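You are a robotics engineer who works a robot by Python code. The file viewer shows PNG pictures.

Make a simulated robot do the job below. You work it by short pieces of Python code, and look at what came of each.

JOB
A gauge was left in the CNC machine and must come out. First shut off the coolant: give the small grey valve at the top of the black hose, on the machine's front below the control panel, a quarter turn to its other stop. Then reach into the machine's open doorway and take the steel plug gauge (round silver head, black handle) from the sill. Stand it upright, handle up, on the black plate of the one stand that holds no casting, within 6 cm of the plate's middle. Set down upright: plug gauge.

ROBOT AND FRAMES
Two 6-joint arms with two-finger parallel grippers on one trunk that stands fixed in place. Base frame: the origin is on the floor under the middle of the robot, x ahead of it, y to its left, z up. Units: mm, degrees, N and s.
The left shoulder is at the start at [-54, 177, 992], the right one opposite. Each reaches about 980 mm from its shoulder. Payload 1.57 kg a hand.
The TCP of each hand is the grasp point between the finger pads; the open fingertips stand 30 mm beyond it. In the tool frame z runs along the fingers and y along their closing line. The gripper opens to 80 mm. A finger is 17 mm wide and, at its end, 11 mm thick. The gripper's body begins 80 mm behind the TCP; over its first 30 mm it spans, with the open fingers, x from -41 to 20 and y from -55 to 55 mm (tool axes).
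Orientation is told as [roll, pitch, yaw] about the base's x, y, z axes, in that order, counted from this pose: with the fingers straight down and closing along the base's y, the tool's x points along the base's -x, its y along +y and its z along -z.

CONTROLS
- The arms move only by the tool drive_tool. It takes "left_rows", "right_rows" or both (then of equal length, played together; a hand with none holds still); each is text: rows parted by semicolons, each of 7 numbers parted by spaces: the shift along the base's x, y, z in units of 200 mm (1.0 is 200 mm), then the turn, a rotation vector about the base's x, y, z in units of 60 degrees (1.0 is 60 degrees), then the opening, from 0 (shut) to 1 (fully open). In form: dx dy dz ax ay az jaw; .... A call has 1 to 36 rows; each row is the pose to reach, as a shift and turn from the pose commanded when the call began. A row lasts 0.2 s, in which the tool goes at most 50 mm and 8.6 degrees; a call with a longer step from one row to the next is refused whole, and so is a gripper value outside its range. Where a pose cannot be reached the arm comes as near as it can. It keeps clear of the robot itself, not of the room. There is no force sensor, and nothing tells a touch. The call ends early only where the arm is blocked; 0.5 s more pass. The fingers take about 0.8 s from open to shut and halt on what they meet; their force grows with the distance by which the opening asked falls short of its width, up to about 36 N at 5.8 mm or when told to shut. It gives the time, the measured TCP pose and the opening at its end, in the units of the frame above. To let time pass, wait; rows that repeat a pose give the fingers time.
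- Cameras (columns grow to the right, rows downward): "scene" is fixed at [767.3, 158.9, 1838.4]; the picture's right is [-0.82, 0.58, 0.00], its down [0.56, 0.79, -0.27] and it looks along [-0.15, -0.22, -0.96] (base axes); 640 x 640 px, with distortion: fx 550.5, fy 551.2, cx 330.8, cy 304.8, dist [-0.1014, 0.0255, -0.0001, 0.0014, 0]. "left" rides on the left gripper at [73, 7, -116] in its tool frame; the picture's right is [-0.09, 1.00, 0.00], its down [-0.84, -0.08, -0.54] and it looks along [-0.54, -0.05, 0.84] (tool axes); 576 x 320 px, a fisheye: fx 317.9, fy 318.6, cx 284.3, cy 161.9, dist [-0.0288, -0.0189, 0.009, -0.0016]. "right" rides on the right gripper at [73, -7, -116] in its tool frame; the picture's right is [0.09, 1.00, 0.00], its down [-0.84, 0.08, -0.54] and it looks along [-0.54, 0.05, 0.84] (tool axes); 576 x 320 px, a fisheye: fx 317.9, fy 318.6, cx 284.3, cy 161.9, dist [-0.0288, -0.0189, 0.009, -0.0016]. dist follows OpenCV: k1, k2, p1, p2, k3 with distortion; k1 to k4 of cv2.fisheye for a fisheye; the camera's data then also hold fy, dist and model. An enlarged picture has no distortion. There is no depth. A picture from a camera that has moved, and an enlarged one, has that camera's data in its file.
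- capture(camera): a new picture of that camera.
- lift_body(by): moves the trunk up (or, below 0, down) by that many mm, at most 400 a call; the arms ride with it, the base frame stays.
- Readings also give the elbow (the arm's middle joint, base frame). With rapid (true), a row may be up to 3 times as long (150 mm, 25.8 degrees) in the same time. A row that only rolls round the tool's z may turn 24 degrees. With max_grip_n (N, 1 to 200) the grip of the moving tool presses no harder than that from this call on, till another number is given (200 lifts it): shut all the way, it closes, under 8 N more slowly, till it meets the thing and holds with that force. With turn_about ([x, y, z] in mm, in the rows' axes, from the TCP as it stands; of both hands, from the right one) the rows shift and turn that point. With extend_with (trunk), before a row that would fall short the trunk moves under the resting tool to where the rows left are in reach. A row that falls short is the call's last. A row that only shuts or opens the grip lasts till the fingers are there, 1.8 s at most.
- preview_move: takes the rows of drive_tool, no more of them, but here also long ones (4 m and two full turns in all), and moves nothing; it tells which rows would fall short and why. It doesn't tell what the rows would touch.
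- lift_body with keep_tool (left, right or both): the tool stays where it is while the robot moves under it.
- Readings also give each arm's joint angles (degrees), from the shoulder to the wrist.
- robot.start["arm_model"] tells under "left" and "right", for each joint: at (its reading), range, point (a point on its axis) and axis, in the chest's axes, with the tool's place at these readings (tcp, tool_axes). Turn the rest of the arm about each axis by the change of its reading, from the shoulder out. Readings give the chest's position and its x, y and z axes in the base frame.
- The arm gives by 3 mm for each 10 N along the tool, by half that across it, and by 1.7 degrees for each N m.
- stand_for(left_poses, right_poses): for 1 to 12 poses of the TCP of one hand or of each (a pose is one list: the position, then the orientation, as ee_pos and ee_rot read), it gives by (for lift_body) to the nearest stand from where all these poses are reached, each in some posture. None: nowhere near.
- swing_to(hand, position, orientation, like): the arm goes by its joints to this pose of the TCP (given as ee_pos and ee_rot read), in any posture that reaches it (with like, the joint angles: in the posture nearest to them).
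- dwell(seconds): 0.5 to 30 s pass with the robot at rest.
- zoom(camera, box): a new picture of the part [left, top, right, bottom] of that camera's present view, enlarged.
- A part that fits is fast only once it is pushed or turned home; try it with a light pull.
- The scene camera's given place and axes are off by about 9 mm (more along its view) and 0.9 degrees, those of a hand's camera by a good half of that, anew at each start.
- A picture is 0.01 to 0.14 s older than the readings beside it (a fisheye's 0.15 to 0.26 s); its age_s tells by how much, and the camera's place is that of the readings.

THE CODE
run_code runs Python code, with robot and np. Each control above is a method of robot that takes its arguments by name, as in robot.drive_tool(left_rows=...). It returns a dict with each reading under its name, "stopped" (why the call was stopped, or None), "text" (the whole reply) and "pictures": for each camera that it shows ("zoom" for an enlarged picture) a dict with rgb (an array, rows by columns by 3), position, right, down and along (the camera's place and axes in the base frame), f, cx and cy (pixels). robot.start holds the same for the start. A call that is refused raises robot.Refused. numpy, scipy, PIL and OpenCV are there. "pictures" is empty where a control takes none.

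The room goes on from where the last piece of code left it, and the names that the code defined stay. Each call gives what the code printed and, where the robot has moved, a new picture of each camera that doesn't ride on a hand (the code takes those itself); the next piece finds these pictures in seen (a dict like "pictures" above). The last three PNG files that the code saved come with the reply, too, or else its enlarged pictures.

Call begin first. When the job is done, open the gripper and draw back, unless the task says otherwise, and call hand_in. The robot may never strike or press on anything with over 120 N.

Request:
begin()

```text
The code runs in /workdir/runs/start0.
time: 0.0
left_ee_pos: [453.5, 78.9, 1127.9]
left_ee_rot: [0.1, 0.1, 0.0]
left_width: 79.7
left_joint angles: [-12.1, 9.6, 0.0, 74.5, -1.7, 82.0, 12.2]
left_elbow: [50.3, 163.0, 1318.7]
right_ee_pos: [378.2, -218.4, 1134.4]
right_ee_rot: [0.0, 0.0, 0.0]
right_width: 79.8
right_joint angles: [6.3, -4.5, 0.0, 75.9, 0.9, 81.9, -6.4]
right_elbow: [-33.5, -173.9, 1338.4]
trunk travel left (down, up): [-275.0, 53.0]
chest position: [-84.1, 0.4, 995.6]
chest axes: [[0.9899, -0.0002, -0.1418], [0.0002, 1.0, 0.0], [0.1418, 0.0, 0.9899]]
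at 0 s; pictures: scene
```

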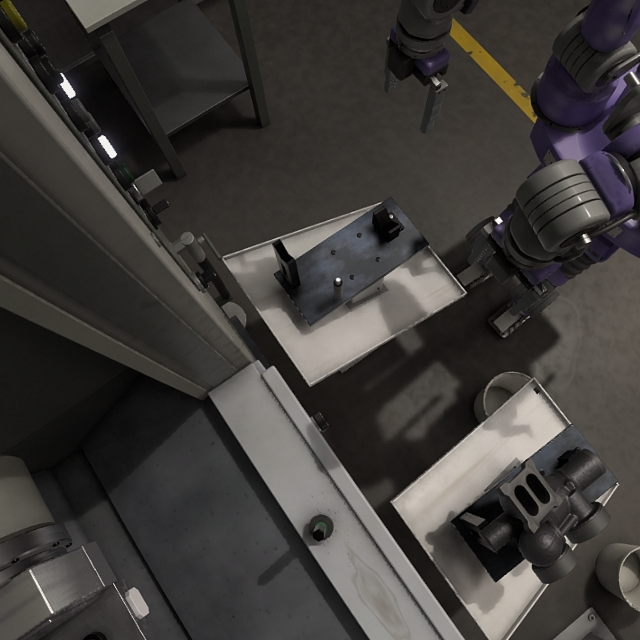

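```python
from PIL import Image
import cv2, json
print({k:(v if k not in('pictures',) else None) for k,v in robot.start.items()})
for c in ['left','right']:
    r=robot.capture(camera=c)
    p=r['pictures'][c]
    print({k:v for k,v in p.items() if k!='rgb'})
    Image.fromarray(p['rgb']).resize((1152,640),Image.LANCZOS).save(c+'.png')
r=robot.zoom(camera='scene',box=[120,160,300,340])
print({k:v for k,v in r['pictures']['zoom'].items() if k!='rgb'})
Image.fromarray(r['pictures']['zoom']['rgb']).save('z.png')
```

```text
{'stopped': None, 'text': 'time: 0.0\nleft_ee_pos: [453.5, 78.9, 1127.9]\nleft_ee_rot: [0.1, 0.1, 0.0]\nleft_width: 79.7\nleft_joint angles: [-12.1, 9.6, 0.0, 74.5, -1.7, 82.0, 12.2]\nleft_elbow: [50.3, 163.0, 1318.7]\nright_ee_pos: [378.2, -218.4, 1134.4]\nright_ee_rot: [0.0, 0.0, 0.0]\nright_width: 79.8\nright_joint angles: [6.3, -4.5, 0.0, 75.9, 0.9, 81.9, -6.4]\nright_elbow: [-33.5, -173.9, 1338.4]\ntrunk travel left (down, up): [-275.0, 53.0]\nchest position: [-84.1, 0.4, 995.6]\nchest axes: [[0.9899, -0.0002, -0.1418], [0.0002, 1.0, 0.0], [0.1418, 0.0, 0.9899]]', 'time': 0.0, 'left_ee_pos': [453.5, 78.9, 1127.9], 'left_ee_rot': [0.1, 0.1, 0.0], 'left_width': 79.7, 'left_joint angles': [-12.1, 9.6, 0.0, 74.5, -1.7, 82.0, 12.2], 'left_elbow': [50.3, 163.0, 1318.7], 'right_ee_pos': [378.2, -218.4, 1134.4], 'right_ee_rot': [0.0, 0.0, 0.0], 'right_width': 79.8, 'right_joint angles': [6.3, -4.5, 0.0, 75.9, 0.9, 81.9, -6.4], 'right_elbow': [-33.5, -173.9, 1338.4], 'trunk travel left (down, up)': [-275.0, 53.0], 'chest position': [-84.1, 0.4, 995.6], 'chest axes': [[0.9899, -0.0002, -0.1418], [0.0002, 1.0, 0.0], [0.1418, 0.0, 0.9899]], 'pictures': None, 'arm_model': {'left': {'at': [-12.12, 9.6, 0.0, 74.51, -1.73, 82.03, 12.22], 'range': [[-129.0, 129.0],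 [-52.0, 84.0], [0.0, 0.0], [28.0, 167.0], [-164.0, 164.0], [-115.0, 115.0], [-172.0, 172.0]], 'point': [[30.0, 176.6, -161.9], [30.0, 176.6, 0.0], [46.8, 173.0, 101.5], [86.0, 164.5, 338.4], [384.5, 100.5, 423.0], [482.2, 79.5, 423.0], [491.5, 79.5, 358.6]], 'axis': [[0.0, 0.0, 1.0], [0.0, 0.0, 0.0], [0.0, 0.0, 0.0], [0.0, 0.0, 0.0], [-0.9777, 0.2099, 0.0], [0.2098, 0.9773, 0.0301], [-0.1418, -0.0001, 0.9899]], 'slides': [False, False, False, False, False, False, False], 'tcp': [513.4, 79.5, 205.2], 'tool_axes': [[-0.9899, 0.0003, -0.1418], [0.0002, 1.0, 0.0001], [0.1418, 0.0001, -0.9899]]}, 'right': {'at': [6.3, -4.51, 0.0, 75.93, 0.9, 81.89, -6.36], 'range': [[-129.0, 129.0], [-52.0, 84.0], [0.0, 0.0], [28.0, 167.0], [-164.0, 164.0], [-115.0, 115.0], [-172.0, 172.0]], 'point': [[30.0, -176.6, -161.9], [30.0, -176.6, 0.0], [22.0, -175.7, 102.6], [3.2, -173.6, 342.1], [308.6, -207.3, 419.1], [408.0, -218.3, 419.1], [417.2, -218.3, 354.8]], 'axis': [[0.0, 0.0, -1.0], [0.0, 0.0, 0.0], [0.0, 0.0, 0.0], [0.0, 0.0, 0.0], [0.994, -0.1098, 0.0], [0.1098, 0.9938, 0.0157], [0.1419, 0.0, -0.9899]], 'slides': [False, False, False, False, False, False, False], 'tcp': [439.2, -218.3, 201.4], 'tool_axes': [[-0.9899, 0.0002, -0.1419], [0.0002, 1.0, 0.0], [0.1419, 0.0, -0.9899]]}}}
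{'position': array([ 381.8,   84.9, 1243.6]), 'right': array([9.490e-02, 9.955e-01, 3.000e-04]), 'down': array([ 0.8371, -0.0799,  0.5412]), 'along': array([ 0.5389, -0.0511, -0.8409]), 'f': 317.9, 'cx': 284.3, 'cy': 161.9, 'fy': 318.6, 'dist': array([-0.0288, -0.0189,  0.009 , -0.0016]), 'model': 'fisheye', 'age_s': 0.158}
{'position': array([ 307.3, -224.1, 1249.1]), 'right': array([-9.00e-02,  9.96e-01,  8.00e-04]), 'down': array([0.8368, 0.0752, 0.5424]), 'along': array([ 0.5401,  0.0494, -0.8401]), 'f': 317.9, 'cx': 284.3, 'cy': 161.9, 'fy': 318.6, 'dist': array([-0.0288, -0.0189,  0.009 , -0.0016]), 'model': 'fisheye', 'age_s': 0.237}
{'position': array([ 767.3,  158.9, 1838.4]), 'right': array([-0.8167,  0.5771,  0.    ]), 'down': array([ 0.5564,  0.7874, -0.2652]), 'along': array([-0.153 , -0.2166, -0.9642]), 'f': 1903.4, 'cx': 746.4, 'cy': 513.9, 'age_s': 0.038}
at 0 s; pictures: left.png, right.png, z.png
```

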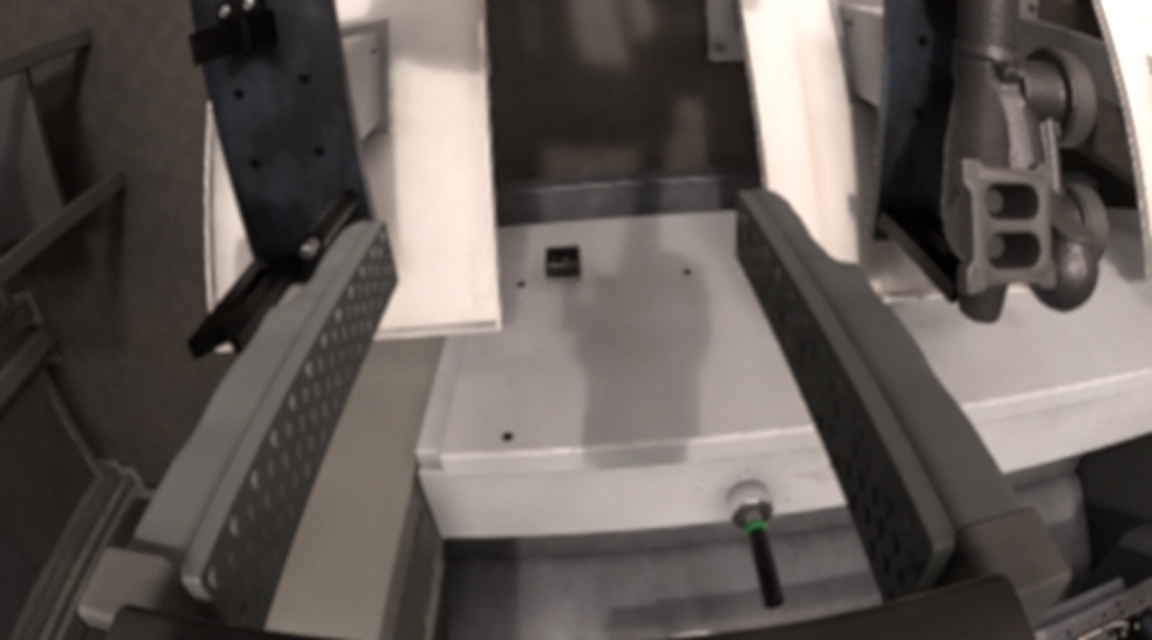

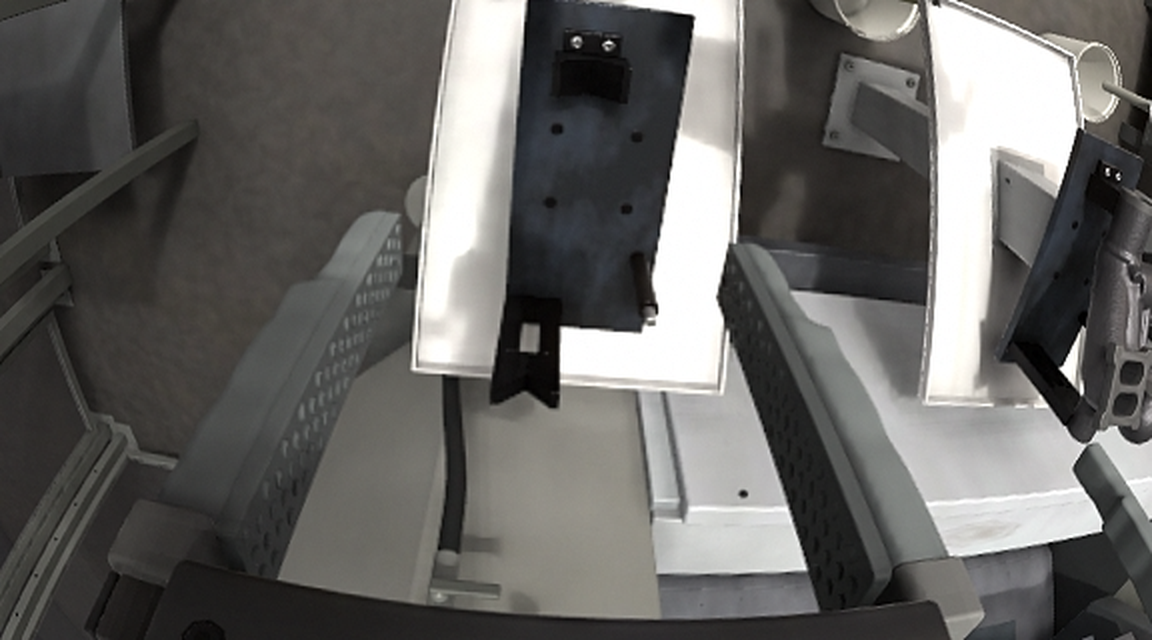

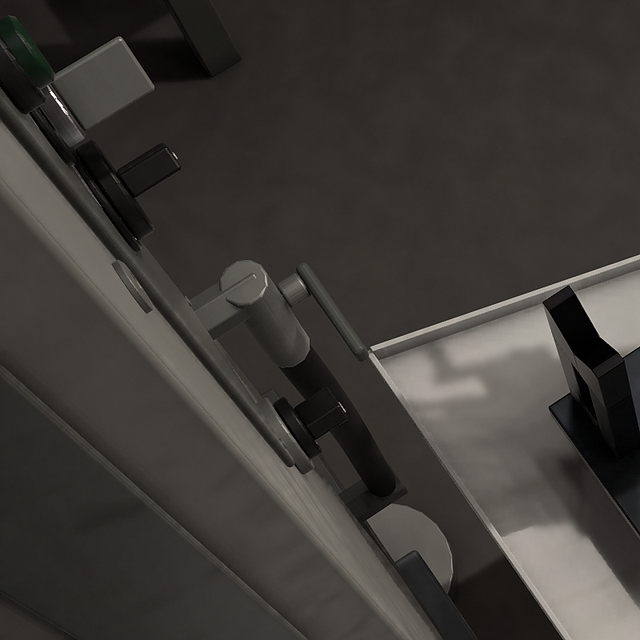

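```python
from scipy.spatial.transform import Rotation as Rot
np.set_printoptions(precision=2,suppress=True)
def ray(p,u,v):
    f=p['f']; fy=p.get('fy',f)
    if 'dist' in p and p['dist'] is not None:
        K=np.array([[f,0,p['cx']],[0,fy,p['cy']],[0,0,1.]])
        pt=np.array([[[u,v]]],float)
        if p.get('model')=='fisheye':
            x,y=cv2.fisheye.undistortPoints(pt,K,np.array(p['dist'],float))[0,0]
        else:
            x,y=cv2.undistortPoints(pt,K,np.array(p['dist'],float))[0,0]
    else:
        x=(u-p['cx'])/f; y=(v-p['cy'])/fy
    d=x*np.array(p['right'])+y*np.array(p['down'])+np.array(p['along'])
    return np.array(p['position'],float), d/np.linalg.norm(d)
def proj(p,X):
    X=np.array(X,float)-p['position']
    c=np.array([X@p['right'],X@p['down'],X@p['along']])
    f=p['f']; fy=p.get('fy',f)
    if 'dist' in p and p['dist'] is not None:
        K=np.array([[f,0,p['cx']],[0,fy,p['cy']],[0,0,1.]])
        if p.get('model')=='fisheye':
            return cv2.fisheye.projectPoints(c.reshape(1,1,3),np.zeros(3),np.zeros(3),K,np.array(p['dist'],float))[0].ravel()
        return cv2.projectPoints(c.reshape(1,1,3),np.zeros(3),np.zeros(3),K,np.array(p['dist'],float))[0].ravel()
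    return np.array([p['cx']+f*c[0]/c[2],p['cy']+fy*c[1]/c[2]])
def tri(*rays):
    A=np.zeros((3,3));b=np.zeros(3)
    for o,d in rays:
        M=np.eye(3)-np.outer(d,d);A+=M;b+=M@o
    X=np.linalg.solve(A,b)
    return X,[round(float(np.linalg.norm((np.eye(3)-np.outer(d,d))@(X-o))),1) for o,d in rays]
def hit(r,ax,val):
    o,d=r; return o+d*(val-o[ax])/d[ax]
P={}
def cap(c,name,scale=2):
    p=robot.capture(camera=c)['pictures'][c]; P[name]=p
    im=Image.fromarray(p['rgb'])
    if c!='scene': im=im.resize((im.width*scale,im.height*scale),Image.LANCZOS)
    im.save(name+'.png'); return p
def zm(c,box,name,gamma=1.0):
    p=robot.zoom(camera=c,box=box)['pictures']['zoom']; P[name]=p
    a=(255*(p['rgb']/255.)**gamma).astype(np.uint8)
    Image.fromarray(a).save(name+'.png'); return p
P['s0']=robot.start['pictures']['scene']
P['zv0']=r['pictures']['zoom']
for c,n in(('left','l0'),('right','r0')): P[n]=robot.capture(camera=c)['pictures'][c]
print({k:v for k,v in P['s0'].items() if k!='rgb'})
zm('right',[180,240,280,320],'rv0')
zm('scene',[265,475,375,585],'sg0',0.7)
zm('scene',[250,170,450,370],'sp0',0.7)
s=P['s0'];L=P['l0'];R=P['r0']
print('gauge top',tri(ray(s,320,531),ray(L,772/2,603/2)))
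print('gauge base',tri(ray(s,321,524),ray(L,748/2,497/2)))
print('lever end',tri(ray(P['zv0'],362,352),ray(R,498/2,592/2)))
print('sill corner',tri(ray(s,258,361),ray(L,418/2,457/2),ray(R,652/2,515/2)))
print('tray corner',tri(ray(s,310,386),ray(L,500/2,328/2),ray(R,724/2,392/2)))
print('tray corner2',tri(ray(s,224,258),ray(R,412/2,371/2)))
print('pin top',tri(ray(s,338,281),ray(L,310/2,248/2),ray(R,651/2,319/2)))
```

```text
{'position': array([ 767.3,  158.9, 1838.4]), 'right': array([-0.82,  0.58,  0.  ]), 'down': array([ 0.56,  0.79, -0.27]), 'along': array([-0.15, -0.22, -0.96]), 'f': 550.5, 'cx': 330.8, 'cy': 304.8, 'fy': 551.2, 'dist': array([-0.1 ,  0.03, -0.  ,  0.  ,  0.  ]), 'model': 'radial', 'age_s': 0.038}
gauge top (array([847.63, 226.09, 971.54]), [14.2, 14.2])
gauge base (array([850.83, 229.4 , 844.67]), [14.3, 14.3])
lever end (array([ 737.37, -227.29,  966.57]), [14.8, 14.8])
sill corner (array([783.07, -82.37, 832.49]), [25.1, 11.9, 16.8])
tray corner (array([725.65,  -2.29, 705.76]), [23.3, 15.1, 9.6])
tray corner2 (array([ 721.33, -337.35,  708.8 ]), [19.5, 19.5])
pin top (array([ 566.68, -123.38,  819.48]), [21.7, 12.4, 11.5])
at 0 s; pictures: rv0.png, sg0.png, sp0.png
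```

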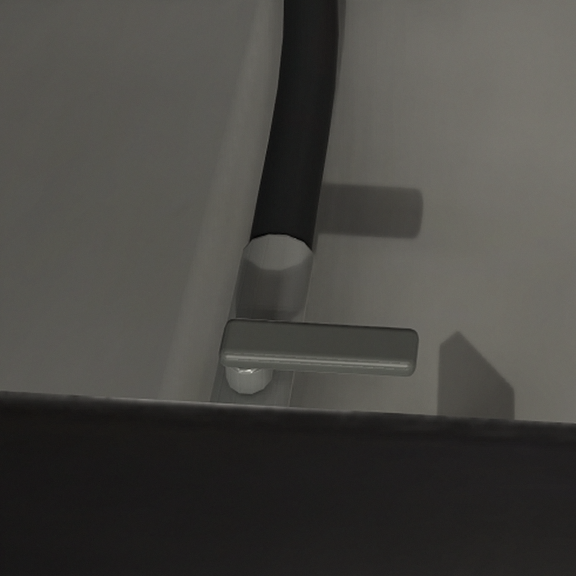

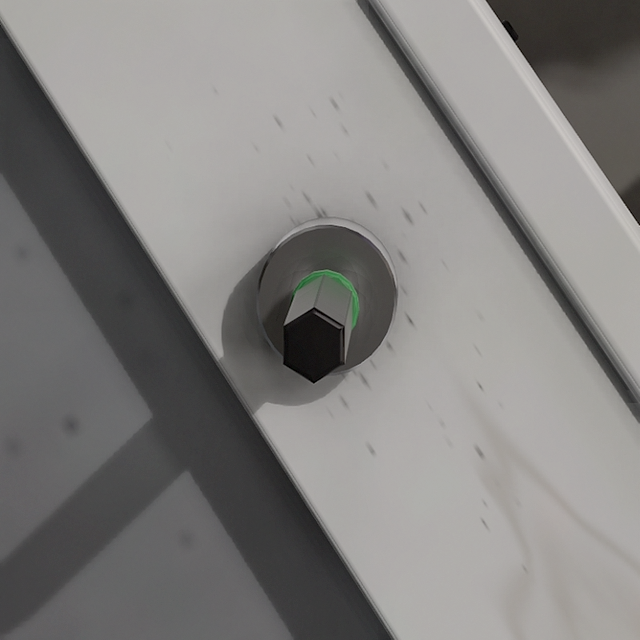

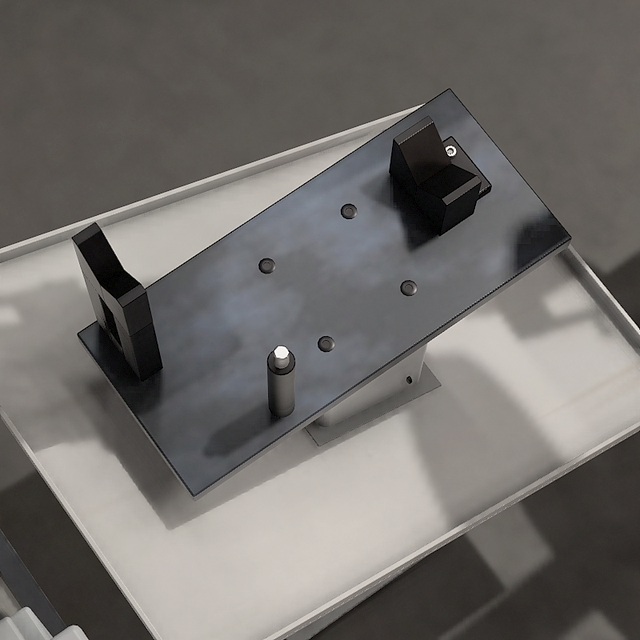

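```python
R0=np.diag([-1.,1,-1])
def rpy2R(r): return Rot.from_euler('xyz',r,degrees=True).as_matrix()@R0
def R2rpy(R): return Rot.from_matrix(R@R0.T).as_euler('xyz',degrees=True)
S=dict(robot.start)
JAW={'left':1.0,'right':1.0}
def upd(r):
    for k,v in r.items():
        if k not in('pictures',): S[k]=v
    return r
def pose(h): return np.array(S[h+'_ee_pos'],float), rpy2R(S[h+'_ee_rot'])
def show(h):
    print(h,S[h+'_ee_pos'],S[h+'_ee_rot'],'w',S[h+'_width'],'j',S[h+'_joint angles'],'elb',S[h+'_elbow'],'t',S['time'],'stop',S['stopped'])
def mkrows(h,way,step=35,astep=7,jaw=None,base=None):
    p0,Ra=pose(h) if base is None else base
    jaw=JAW[h] if jaw is None else jaw
    rows=[];pp,RR=p0,Ra
    for (p,R) in way:
        p=pp if p is None else np.array(p,float)
        R=RR if R is None else (rpy2R(R) if np.ndim(R)==1 else R)
        rv=Rot.from_matrix(R@RR.T).as_rotvec()
        n=max(1,int(np.ceil(max(np.linalg.norm(p-pp)/step,np.degrees(np.linalg.norm(rv))/astep))))
        for i in range(1,n+1):
            pi=pp+(p-pp)*i/n; Ri=Rot.from_rotvec(rv*i/n).as_matrix()@RR
            v=np.degrees(Rot.from_matrix(Ri@Ra.T).as_rotvec())/60
            rows.append(list((pi-p0)/200)+list(v)+[jaw])
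        pp,RR=p,R
    return rows
def txt(rows): return '; '.join(' '.join('%.5f'%x for x in r) for r in rows)
def prev(h,way,**k):
    r=robot.preview_move(**{h+'_rows':txt(mkrows(h,way,**k))}); print(r['text']); return r
def go(h,way,step=35,astep=7,jaw=None,**k):
    if jaw is not None: JAW[h]=jaw
    rows=mkrows(h,way,step,astep)
    assert len(rows)<=36,len(rows)
    r=upd(robot.drive_tool(**{h+'_rows':txt(rows)},**k)); show(h)
    if r['stopped']: print(r['text'])
    return r
T={}
def cap(c,name,scale=2,gamma=1.0):
    p=robot.capture(camera=c)['pictures'][c]; P[name]=p
    if c!='scene': T[name]=(c,)+pose(c)
    im=Image.fromarray((255*(p['rgb']/255.)**gamma).astype(np.uint8))
    if c!='scene': im=im.resize((im.width*scale,im.height*scale),Image.LANCZOS)
    im.save(name+'.png'); return p
def zm(c,box,name,gamma=1.0):
    p=robot.zoom(camera=c,box=box)['pictures']['zoom']; P[name]=p
    if c!='scene': T[name]=(c,)+pose(c)
    a=(255*(p['rgb']/255.)**gamma).astype(np.uint8)
    Image.fromarray(a).save(name+'.png'); return p
for n in('r0','rv0'): T[n]=('right',)+pose('right')
T['l0']=('left',)+pose('left')
prev('right',[([470,-260,1100],[0,-40,0])])
```

```text
every row is in reach
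at 0 s; pictures: scene
```

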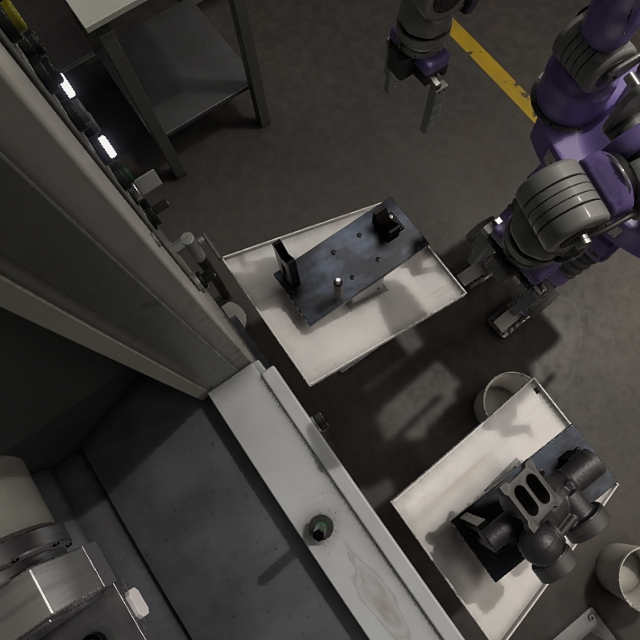

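```python
go('right',[([470,-260,1100],[0,-40,0])])
cap('right','r1',gamma=0.8)
cap('scene','s1')
```

```text
right [472.3, -260.1, 1101.0] [0.1, -39.8, 0.0] w 79.8 j [13.8, -10.8, 0.0, 91.5, 15.1, 43.9, -20.4] elb [-67.0, -160.8, 1333.7] t 1.7 stop None
at 2 s; pictures: scene, r1.png, s1.png
```

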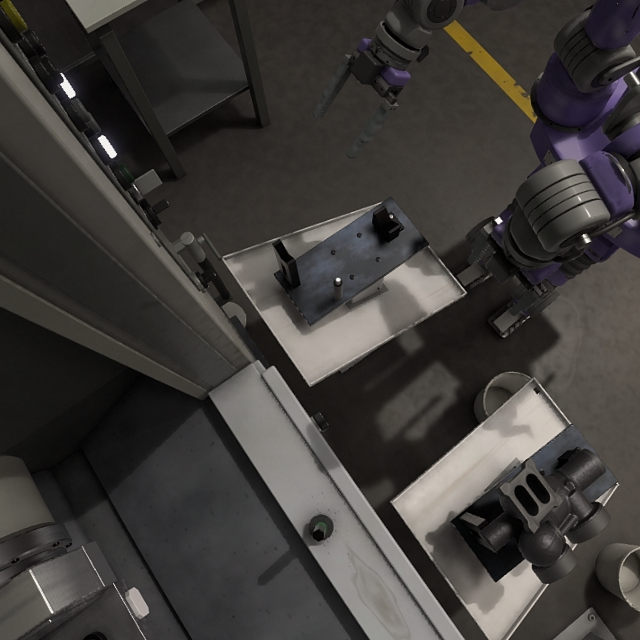

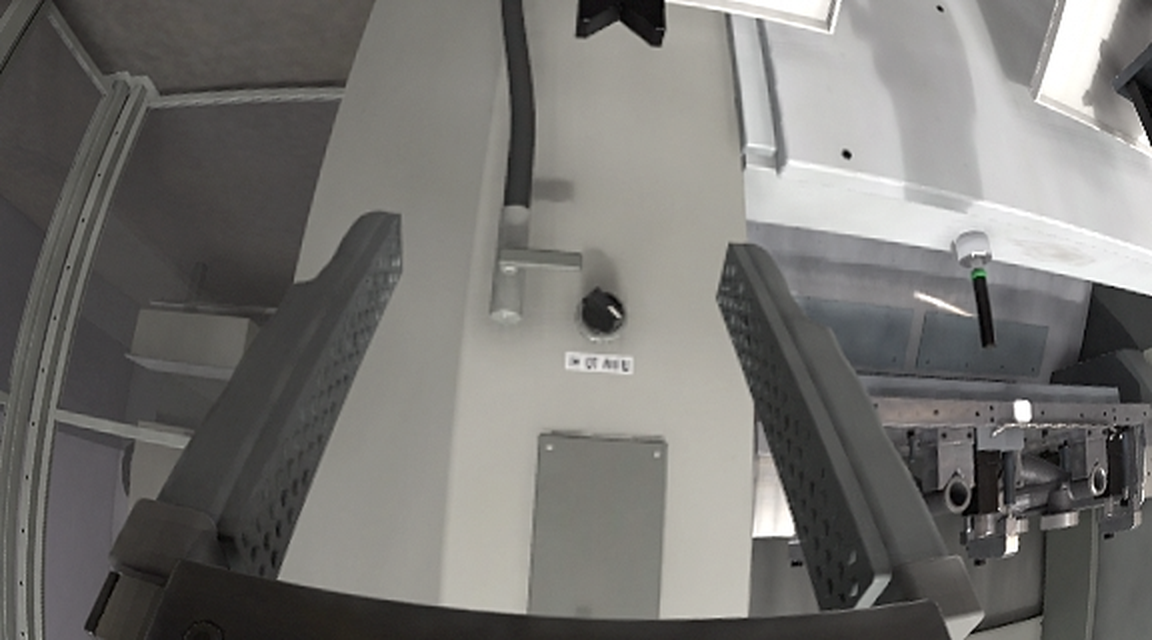

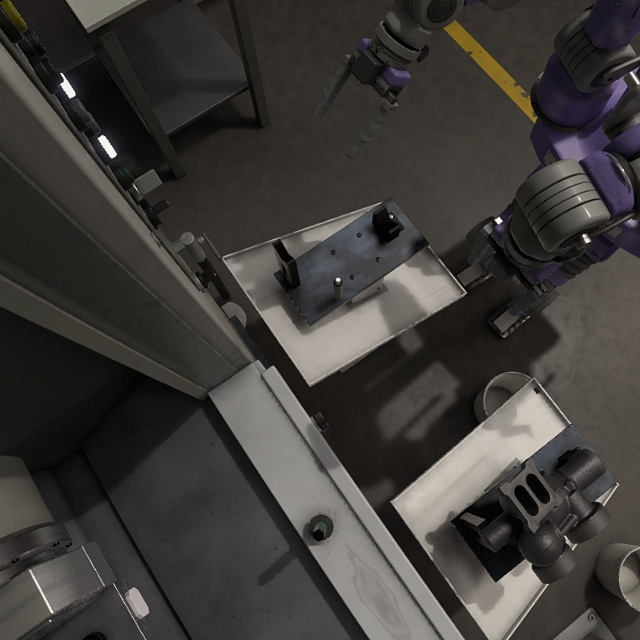

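```python
zm('right',[230,95,330,195],'rv1',0.9)
zm('right',[455,95,545,185],'rg1',0.9)
zm('scene',[150,205,260,315],'zv1',0.6)
```

```text
at 2 s; pictures: rv1.png, rg1.png, zv1.png
```

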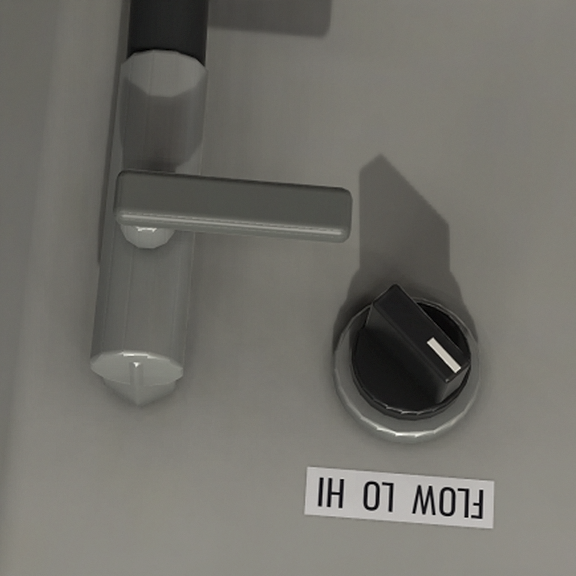

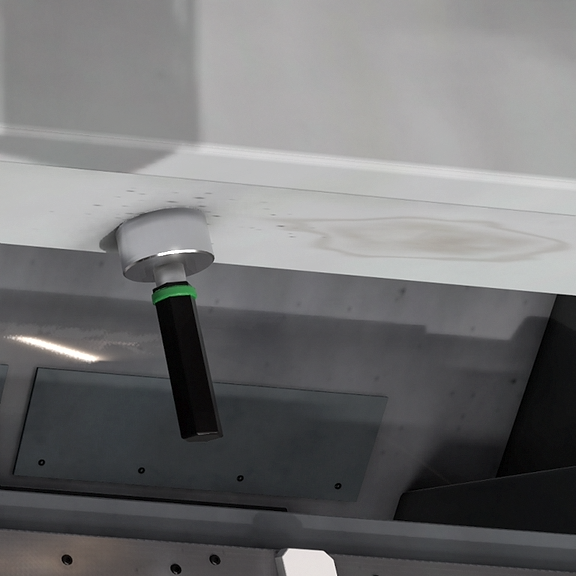

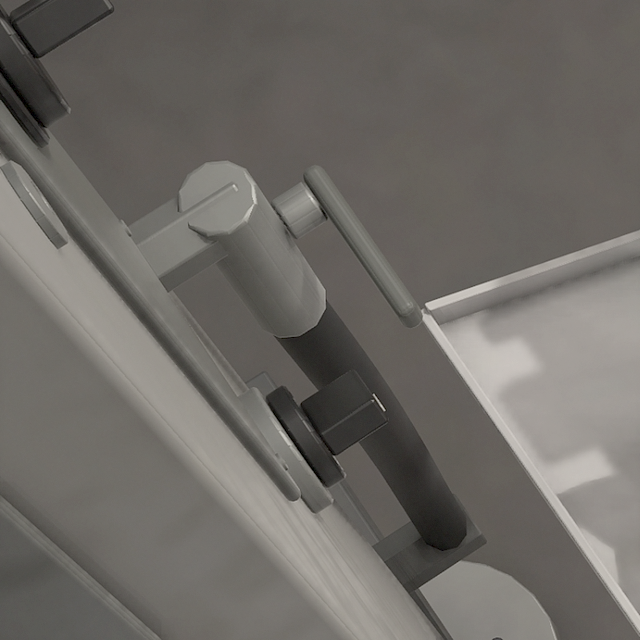

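```python
def rr(n,u,v,sc=1): 
    return ray(P[n],(u+0.5)/sc-0.5,(v+0.5)/sc-0.5)
print('lever end',tri(rr('rv0',417,345),rr('rv1',351,208)), tri(rr('rv0',417,345),rr('rv1',351,208),rr('zv1',420,318)))
print('lever root',tri(rr('rv0',223,337),rr('rv1',116,192)))
print('gauge top',tri(rr('rg1',203,436),rr('l0',772,603,2)),tri(rr('rg1',203,436),rr('sg0',313,345)))
print('vblock a',tri(rr('r0',491,404,2),rr('r1',577,36,2)))
print('vblock b',tri(rr('r0',559,408,2),rr('r1',662,45,2)))
print('screw',tri(rr('r0',743,493,2),rr('r1',847,154,2)),tri(rr('r0',743,493,2),rr('l0',507,436,2)))
print('tray corner',tri(rr('r0',724,392,2),rr('r1',833,32,2)),tri(rr('r0',724,392,2),rr('l0',500,328,2)))
prev('right',[([560,-190,1060],[0,-50,-20])])
prev('right',[([560,-340,1060],[0,-50,15])])
```

```text
lever end (array([ 729.52, -238.03,  976.67]), [0.2, 0.2]) (array([ 737.27, -228.91,  967.81]), [10.2, 9.6, 19.7])
lever root (array([ 728.77, -293.27,  977.78]), [0.5, 0.5])
gauge top (array([850.46, 211.11, 972.13]), [1.8, 1.8]) (array([858.71, 234.68, 968.37]), [12.6, 12.6])
vblock a (array([ 628.33, -255.53,  871.81]), [0.3, 0.3])
vblock b (array([ 629.66, -202.81,  869.54]), [0.2, 0.2])
screw (array([748.89, -13.56, 844.03]), [1.0, 1.0]) (array([760.03,  -6.53, 830.67]), [1.5, 1.5])
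tray corner (array([713.36, -21.27, 731.15]), [2.0, 2.0]) (array([718.01, -16.  , 719.24]), [2.0, 2.0])
every row is in reach
every row is in reach
at 2 s; pictures: scene
```

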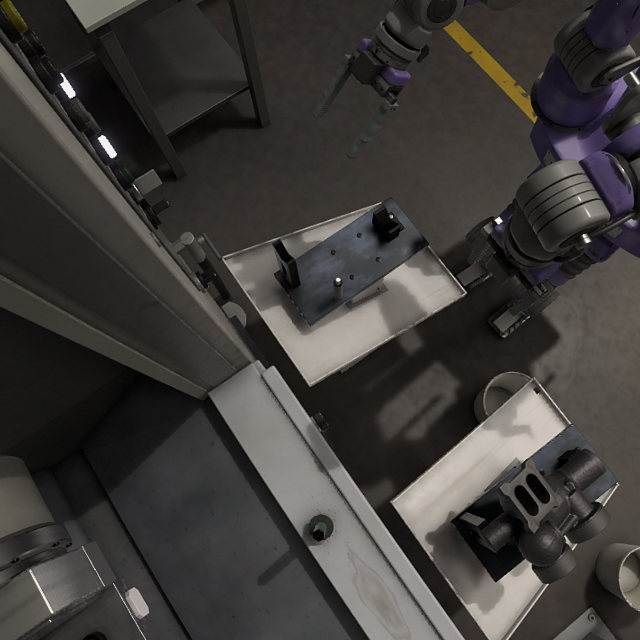

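```python
def zat(c,X,half,name,gamma=0.9):
    p=robot.capture(camera=c)['pictures'][c]
    u,v=proj(p,X); W,H=p['rgb'].shape[1],p['rgb'].shape[0]
    u=min(max(u,half),W-half); v=min(max(v,half),H-half)
    return zm(c,[int(u-half),int(v-half),int(u-half)+2*half,int(v-half)+2*half],name,gamma)
go('right',[([600,-215,1050],[0,-45,-25])])
cap('right','r2')
zat('right',[745,-255,985],65,'rv2')
go('right',[([600,-330,1030],[0,-50,20])])
cap('right','r3')
zat('right',[745,-255,985],65,'rv3')
```

```text
right [599.4, -216.0, 1049.0] [0.1, -45.2, -25.2] w 79.8 j [-3.3, 11.0, 0.0, 99.9, -29.5, 44.2, 42.7] elb [58.9, -169.8, 1315.4] t 3.2 stop None
right [601.8, -329.5, 1028.6] [-0.1, -49.9, 20.0] w 79.8 j [24.3, 17.9, 0.0, 104.4, 46.7, 51.4, -62.9] elb [85.8, -220.8, 1300.8] t 5.1 stop None
at 5 s; pictures: scene, rv2.png, r3.png, rv3.png
```

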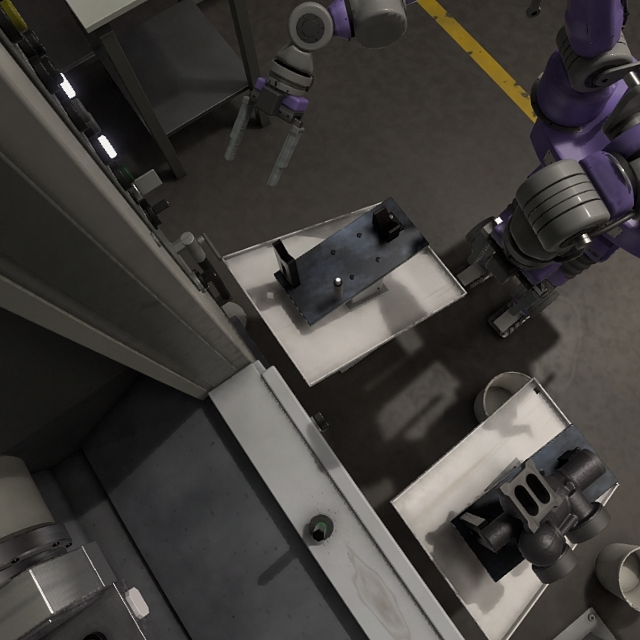

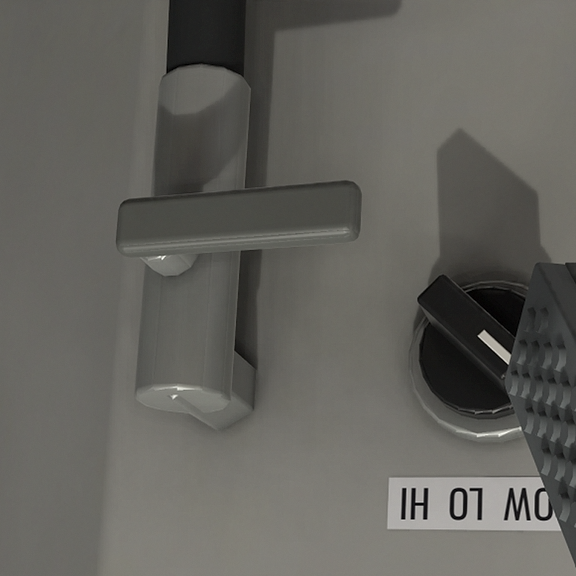

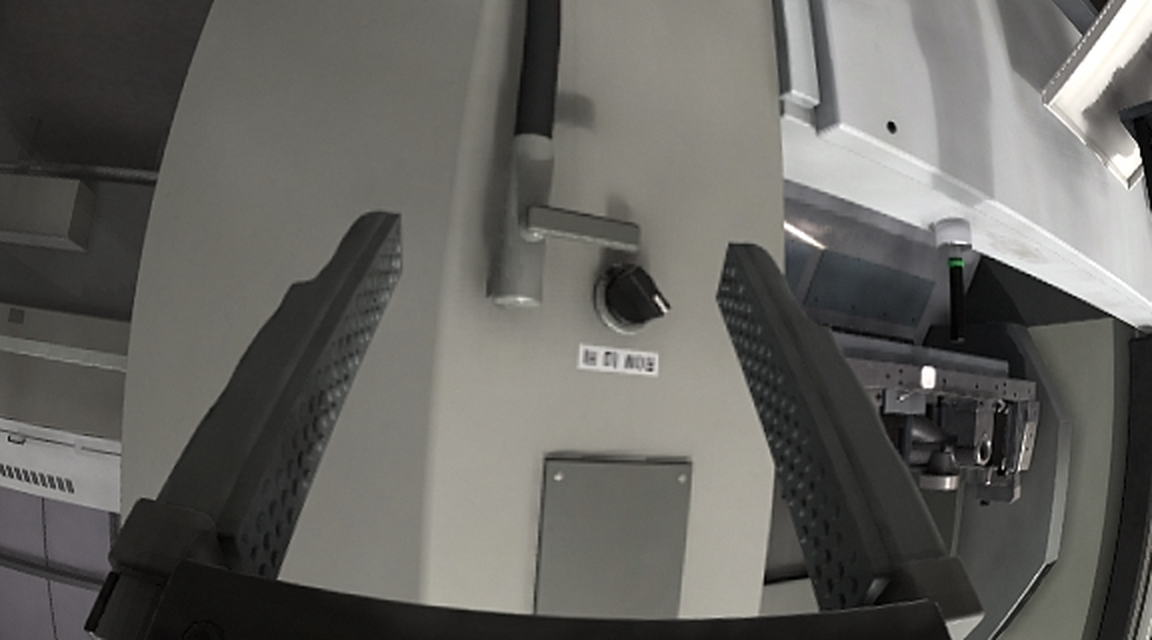

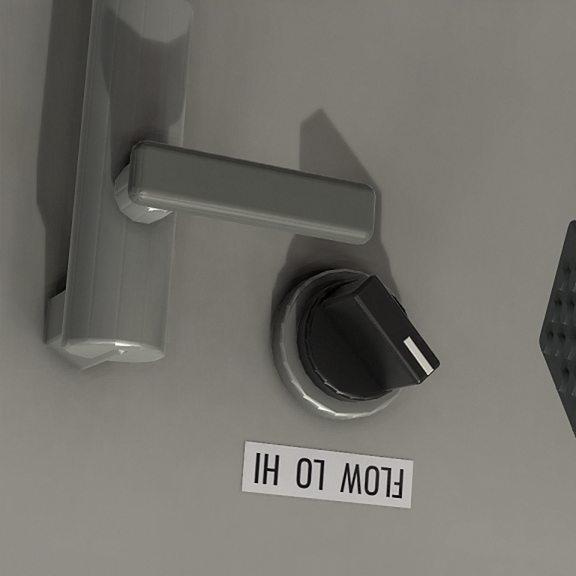

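View /workdir/runs/start0/r2.png

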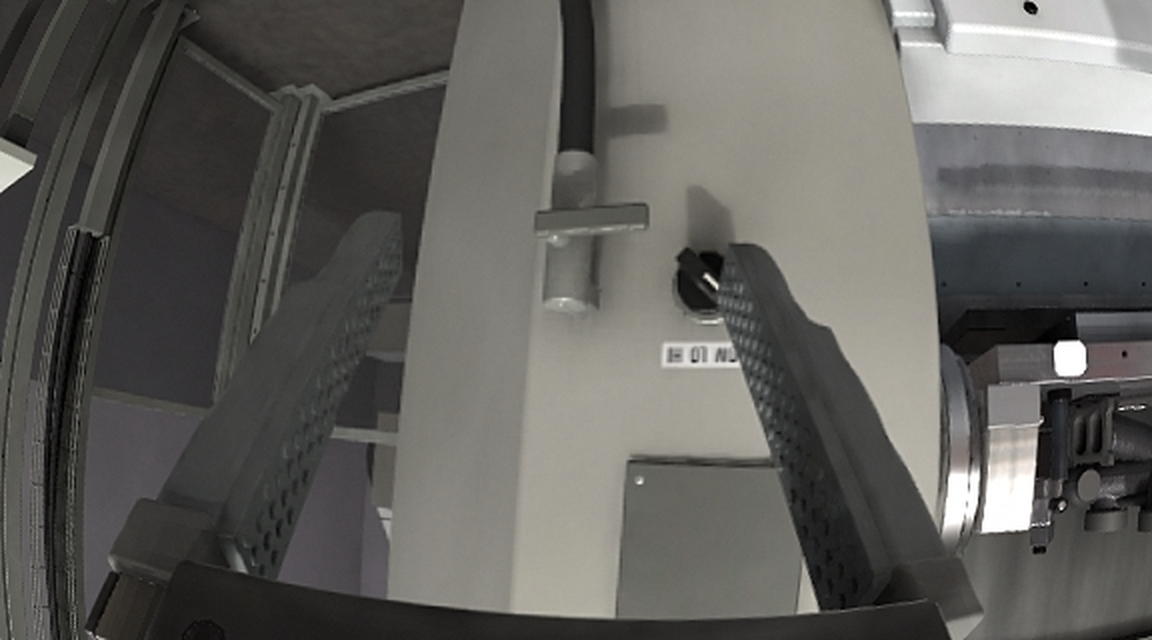

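```python
OBS={
 'lab_a':[('rv1',308,467),('rv2',388,478),('rv3',245,441)],
 'lab_b':[('rv1',304,514),('rv2',388,529),('rv3',242,491)],
 'lab_c':[('rv1',494,481),('rv3',413,461)],
 'lab_d':[('rv1',493,528),('rv3',411,508)],
 'mark_a':[('rv1',430,340),('rv2',481,332),('rv3',406,339)],
 'lev_end':[('rv0',417,345),('rv1',351,208),('rv2',359,206),('rv3',375,212)],
 'lev_root':[('rv0',224,336),('rv1',117,192),('rv2',118,223),('rv3',133,165)],
 'cap_tip':[('rv1',138,364),('rv2',173,396),('rv3',126,348),('zv1',235,187)],
}
for k,o in OBS.items():
    print(k,tri(*[rr(*x) for x in o if x[0][0]=='r']))
print('knob tip',tri(rr('rv1',395,285),rr('rv2',443,275),rr('rv3',373,275)))
print('knob tip2',tri(rr('rv1',470,364),rr('rv3',440,365)))
```

```text
lab_a (array([ 796.12, -240.53, 1016.79]), [5.5, 1.7, 4.2])
lab_b (array([ 796.53, -240.41, 1029.6 ]), [5.4, 1.7, 4.1])
lab_c (array([ 798.05, -189.16, 1017.27]), [4.9, 4.9])
lab_d (array([ 798.  , -189.04, 1030.2 ]), [4.9, 4.9])
mark_a (array([ 763.62, -213.21,  990.14]), [5.5, 1.6, 4.1])
lev_end (array([ 741.78, -237.05,  966.85]), [2.4, 4.1, 1.4, 4.6])
lev_root (array([ 743.65, -294.83,  966.11]), [2.1, 4.8, 2.3, 4.2])
cap_tip (array([ 763.36, -286.08, 1002.43]), [5.4, 1.6, 4.3])
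knob tip (array([ 765.65, -222.49,  975.24]), [5.6, 1.4, 4.4])
knob tip2 (array([ 767.07, -201.42,  995.38]), [4.9, 4.9])
at 5 s; pictures: none, as the robot has not moved
```

```python
from scipy.optimize import least_squares
OBS.update({
 'screw':[('r0',743,493,2),('r1',847,154,2),('r2',1031,8,2),('r3',892,127,2),('l0',507,436,2)],
 'pscrew1':[('r1',548,447,2),('r2',639,480,2),('r3',558,477,2)],
 'pscrew2':[('r1',657,454,2),('r3',682,479,2)],
 'gtop':[('rg1',203,436),('l0',772,603,2),('sg0',314,345),('r3',956,339,2)],
 'traycorner':[('r0',724,392,2),('r1',833,32,2),('l0',500,329,2),('s0',310,386)],
 'traycorner3':[('r0',924,404,2),('r1',1034,100,2),('r3',1043,100,2),('s0',391,501)],
 'traycorner2':[('r0',412,371,2),('zv1',425,307)],
 'vba':[('r0',491,404,2),('r1',577,36,2)],
 'vbb':[('r0',559,408,2),('r1',662,45,2)],
 'pin':[('r0',651,320,2),('sp0',281,352),('l0',309,250,2)],
 'h1':[('r0',557,129,2),('sp0',348,211),('l0',238,94,2)],
 'h2':[('r0',636,137,2),('sp0',409,288),('l0',304,78,2)],
 'h3':[('r0',550,202,2),('sp0',266,266),('l0',255,163,2)],
 'h4':[('r0',626,209,2),('sp0',326,344),('l0',319,151,2)],
})
OBS['lev_end'].append(('zv1',421,318))
def camof(n): return T[n][0] if n in T else 'scene'
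CAL={c:np.zeros(6) for c in('left','right','scene')}
VIEWC={}
def frame(p):
    M=np.array([p['right'],p['down'],p['along']]).T
    U,_,Vt=np.linalg.svd(M); return U@Vt
def corr(o,d,M,c,vc=None):
    o2=o+M@c[:3]; d2=M@Rot.from_rotvec(np.radians(c[3:])).as_matrix()@M.T@d
    if vc is not None:
        o2=o2+vc[:3]; d2=Rot.from_rotvec(np.radians(vc[3:])).as_matrix()@d2
    return o2,d2
def vkey(n): return tuple(np.round(P[n]['position'],1))
def cr(n,u,v,sc=1):
    o,d=rr(n,u,v,sc); return corr(o,d,frame(P[n]),CAL[camof(n)],VIEWC.get(vkey(n)))
def BA(verbose=True,extra=None):
    names=list(OBS); cams=['left','right','scene']
    data=[];vk=[]
    for i,k in enumerate(names):
        for x in OBS[k]:
            n=x[0];o,d=rr(*x); sc=x[3] if len(x)>3 else 1
            sig=max(1.5/(P[n]['f']*sc),0.0008)
            if camof(n)!='scene' and vkey(n) not in vk: vk.append(vkey(n))
            data.append((i,cams.index(camof(n)),o,d,frame(P[n]),sig,vk.index(vkey(n)) if camof(n)!='scene' else -1,n))
    X0=np.array([tri(*[cr(*x) for x in OBS[k]])[0] for k in names])
    nv=len(vk)
    def f(z):
        C=z[:18].reshape(3,6);V=z[18:18+6*nv].reshape(nv,6);X=z[18+6*nv:].reshape(-1,3);res=[]
        for i,c,o,d,M,sig,v,n in data:
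            o2,d2=corr(o,d,M,C[c],V[v] if v>=0 else None); w=X[i]-o2; w/=np.linalg.norm(w)
            res+=list(np.cross(w,d2)/sig)
        for c,s in zip(C,([3.5]*3+[.4]*3,[3.5]*3+[.4]*3,[7,7,10]+[.7]*3)): res+=list(c/np.array(s))
        res+=list((V/np.array([.5]*3+[.1]*3)).ravel())
        if extra: res+=list(extra(C,dict(zip(names,X))))
        return np.array(res)
    z=least_squares(f,np.r_[np.concatenate([CAL[c] for c in cams]),np.zeros(6*nv),X0.ravel()],loss='soft_l1',f_scale=2).x
    for i,c in enumerate(cams): CAL[c]=z[6*i:6*i+6]
    for i,k in enumerate(vk): VIEWC[k]=z[18+6*i:24+6*i]
    if verbose:
        print(CAL); print(z[18:18+6*nv].reshape(-1,6))
        for k in names: print(k,*tri(*[cr(*x) for x in OBS[k]]))
BA()
```

```text
{'left': array([-0.68,  0.62, 12.57, -0.05,  0.16, -0.38]), 'right': array([-1.3 , -0.08,  2.4 ,  0.31, -0.4 , -0.36]), 'scene': array([-10.22,   2.28,   4.59,   1.23,  -0.93,   0.39])}
[[-0.6  -0.37 -0.32 -0.07  0.65  0.04]
 [ 0.18  0.12  0.29 -0.06 -0.03  0.14]
 [ 0.37  0.15  0.31  0.19 -0.23 -0.55]
 [-0.13  0.11 -0.16  0.03  0.07  0.01]
 [ 0.08 -0.02 -0.1  -0.   -0.    0.02]]
lab_a [ 799.22 -245.4  1013.01] [0.2, 0.2, 0.1]
lab_b [ 799.54 -245.2  1025.88] [0.2, 0.1, 0.1]
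lab_c [ 798.54 -195.57 1013.  ] [0.0, 0.0]
lab_d [ 798.34 -195.45 1025.86] [0.0, 0.0]
mark_a [ 767.37 -217.89  986.12] [0.2, 0.3, 0.2]
lev_end [ 742.88 -241.43  963.26] [0.2, 0.5, 0.7, 0.5, 0.4]
lev_root [ 744.53 -299.21  962.97] [0.3, 0.5, 0.7, 0.3]
cap_tip [ 766.03 -290.98  999.2 ] [0.4, 0.4, 0.6, 0.3]
screw [768.53  -6.57 818.25] [1.3, 0.8, 2.3, 1.8, 0.8]
pscrew1 [ 796.   -254.14 1084.84] [0.7, 0.5, 0.3]
pscrew2 [ 794.65 -176.01 1084.72] [0.2, 0.2]
gtop [860.77 214.99 956.31] [1.5, 1.3, 0.3, 2.6]
traycorner [731.74 -16.1  698.27] [2.0, 0.7, 1.2, 1.0]
traycorner3 [732.33 263.65 696.64] [1.9, 3.1, 4.8, 0.9]
traycorner2 [ 728.9  -362.34  704.42] [0.5, 0.5]
vba [ 640.94 -260.76  851.65] [0.7, 0.7]
vbb [ 639.89 -205.88  851.41] [0.2, 0.2]
pin [ 573.37 -137.84  812.55] [0.3, 0.8, 0.6]
h1 [ 452.78 -226.95  705.38] [0.3, 0.4, 0.5]
h2 [ 452.92 -156.66  704.06] [0.6, 0.5, 0.3]
h3 [ 523.09 -227.42  703.6 ] [0.2, 0.3, 0.4]
h4 [ 523.2  -157.02  703.49] [0.1, 0.4, 0.3]
at 5 s; pictures: none, as the robot has not moved
```

```python
for n in ['r0','rv0','r1','rv1','r2','rv2','r3','rv3','l0']:
    c,p,R=T[n];q=P[n]
    print(n,R.T@(q['position']-p),np.degrees(Rot.from_matrix(R.T@frame(q)).as_rotvec()),q['f'],q['cx'],q['cy'],q.get('fy'))
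r=upd(robot.dwell(seconds=0.5));show('right')
q=robot.capture(camera='right')['pictures']['right'];print(q['position'],P['r3']['position'])
```

```text
r0 [  70.9   -5.7 -114.7] [-26.59 -24.23  82.33] 317.9 284.3 161.9 318.6
rv0 [  70.9   -5.7 -114.7] [-26.59 -24.23  82.33] 1576.1 597.6 -361.8 None
r1 [  73.09   -5.7  -114.28] [-26.75 -24.19  82.27] 317.9 284.3 161.9 318.6
rv1 [  73.09   -5.7  -114.28] [-26.75 -24.19  82.27] 1783.2 312.9 386.2 None
r2 [  74.07   -5.92 -114.91] [-26.54 -24.35  82.22] 317.9 284.3 161.9 318.6
rv2 [  74.07   -5.92 -114.91] [-26.54 -24.35  82.22] 1330.5 188.8 436.7 None
r3 [  73.22   -6.81 -115.66] [-26.6  -24.08  82.1 ] 317.9 284.3 161.9 318.6
rv3 [  73.22   -6.81 -115.66] [-26.6  -24.08  82.1 ] 1343.0 220.6 396.4 None
l0 [  71.9     6.2  -115.56] [-24.77 -27.36  92.53] 317.9 284.3 161.9 318.6
right [601.6, -329.1, 1028.8] [-0.2, -49.9, 20.0] w 79.8 j [24.2, 17.9, 0.0, 104.4, 46.5, 51.3, -62.7] elb [85.4, -217.4, 1303.5] t 5.6 stop None
[ 477.6 -381.7 1047.3] [ 476.6 -382.1 1047.1]
at 6 s; pictures: scene
```

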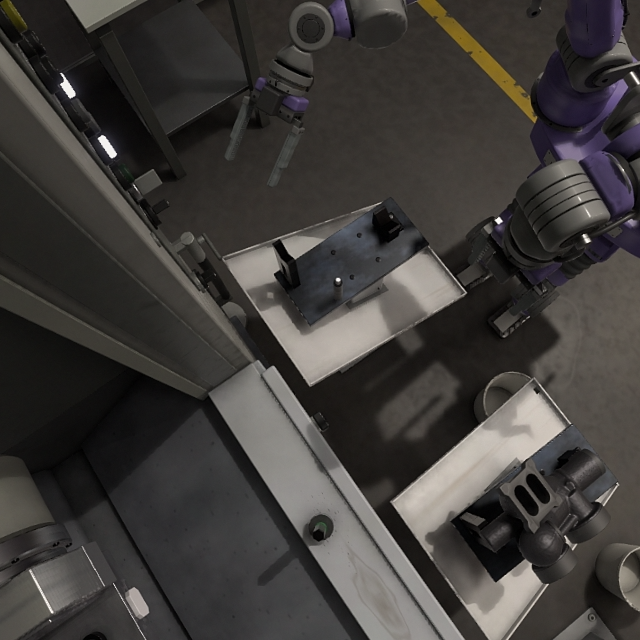

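```python
Rv=np.array([[0,0,1.],[1,0,0],[0,1,0]])
def Rx(a): return Rot.from_euler('x',a,degrees=True).as_matrix()
def Ry(a): return Rot.from_euler('y',a,degrees=True).as_matrix()
def Rz(a): return Rot.from_euler('z',a,degrees=True).as_matrix()
way=[([600,-290,1040],Rz(20)@Ry(10)@Rx(-45)@Rv),([610,-265,1000],Rz(8)@Rv),([620,-262,975],Rv)]
print(len(mkrows('right',way)))
prev('right',way)
```

```text
17
every row is in reach
at 6 s; pictures: scene
```

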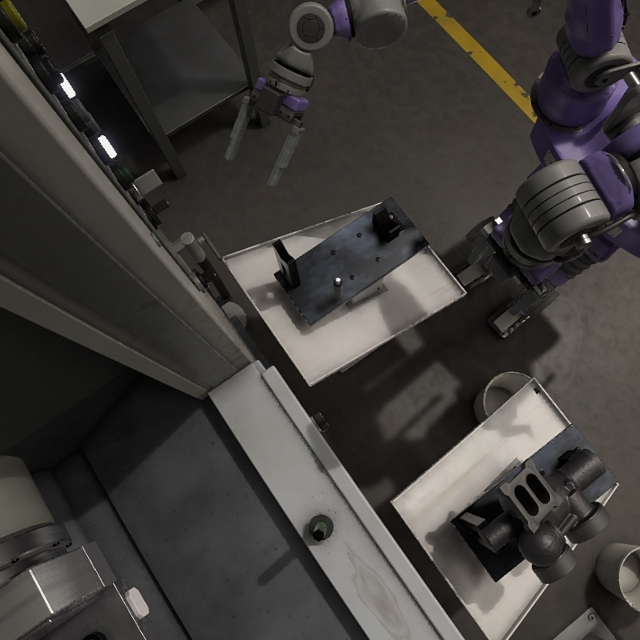

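```python
go('right',way,astep=6)
cap('right','r4')
zat('right',[750,-255,975],65,'rv4')
```

```text
right [617.5, -264.7, 976.6] [90.3, 0.0, -89.9] w 79.8 j [11.1, 29.2, 0.0, 143.1, 127.6, 14.0, -36.8] elb [153.5, -206.1, 1264.8] t 10.1 stop None
at 10 s; pictures: scene, r4.png, rv4.png
```

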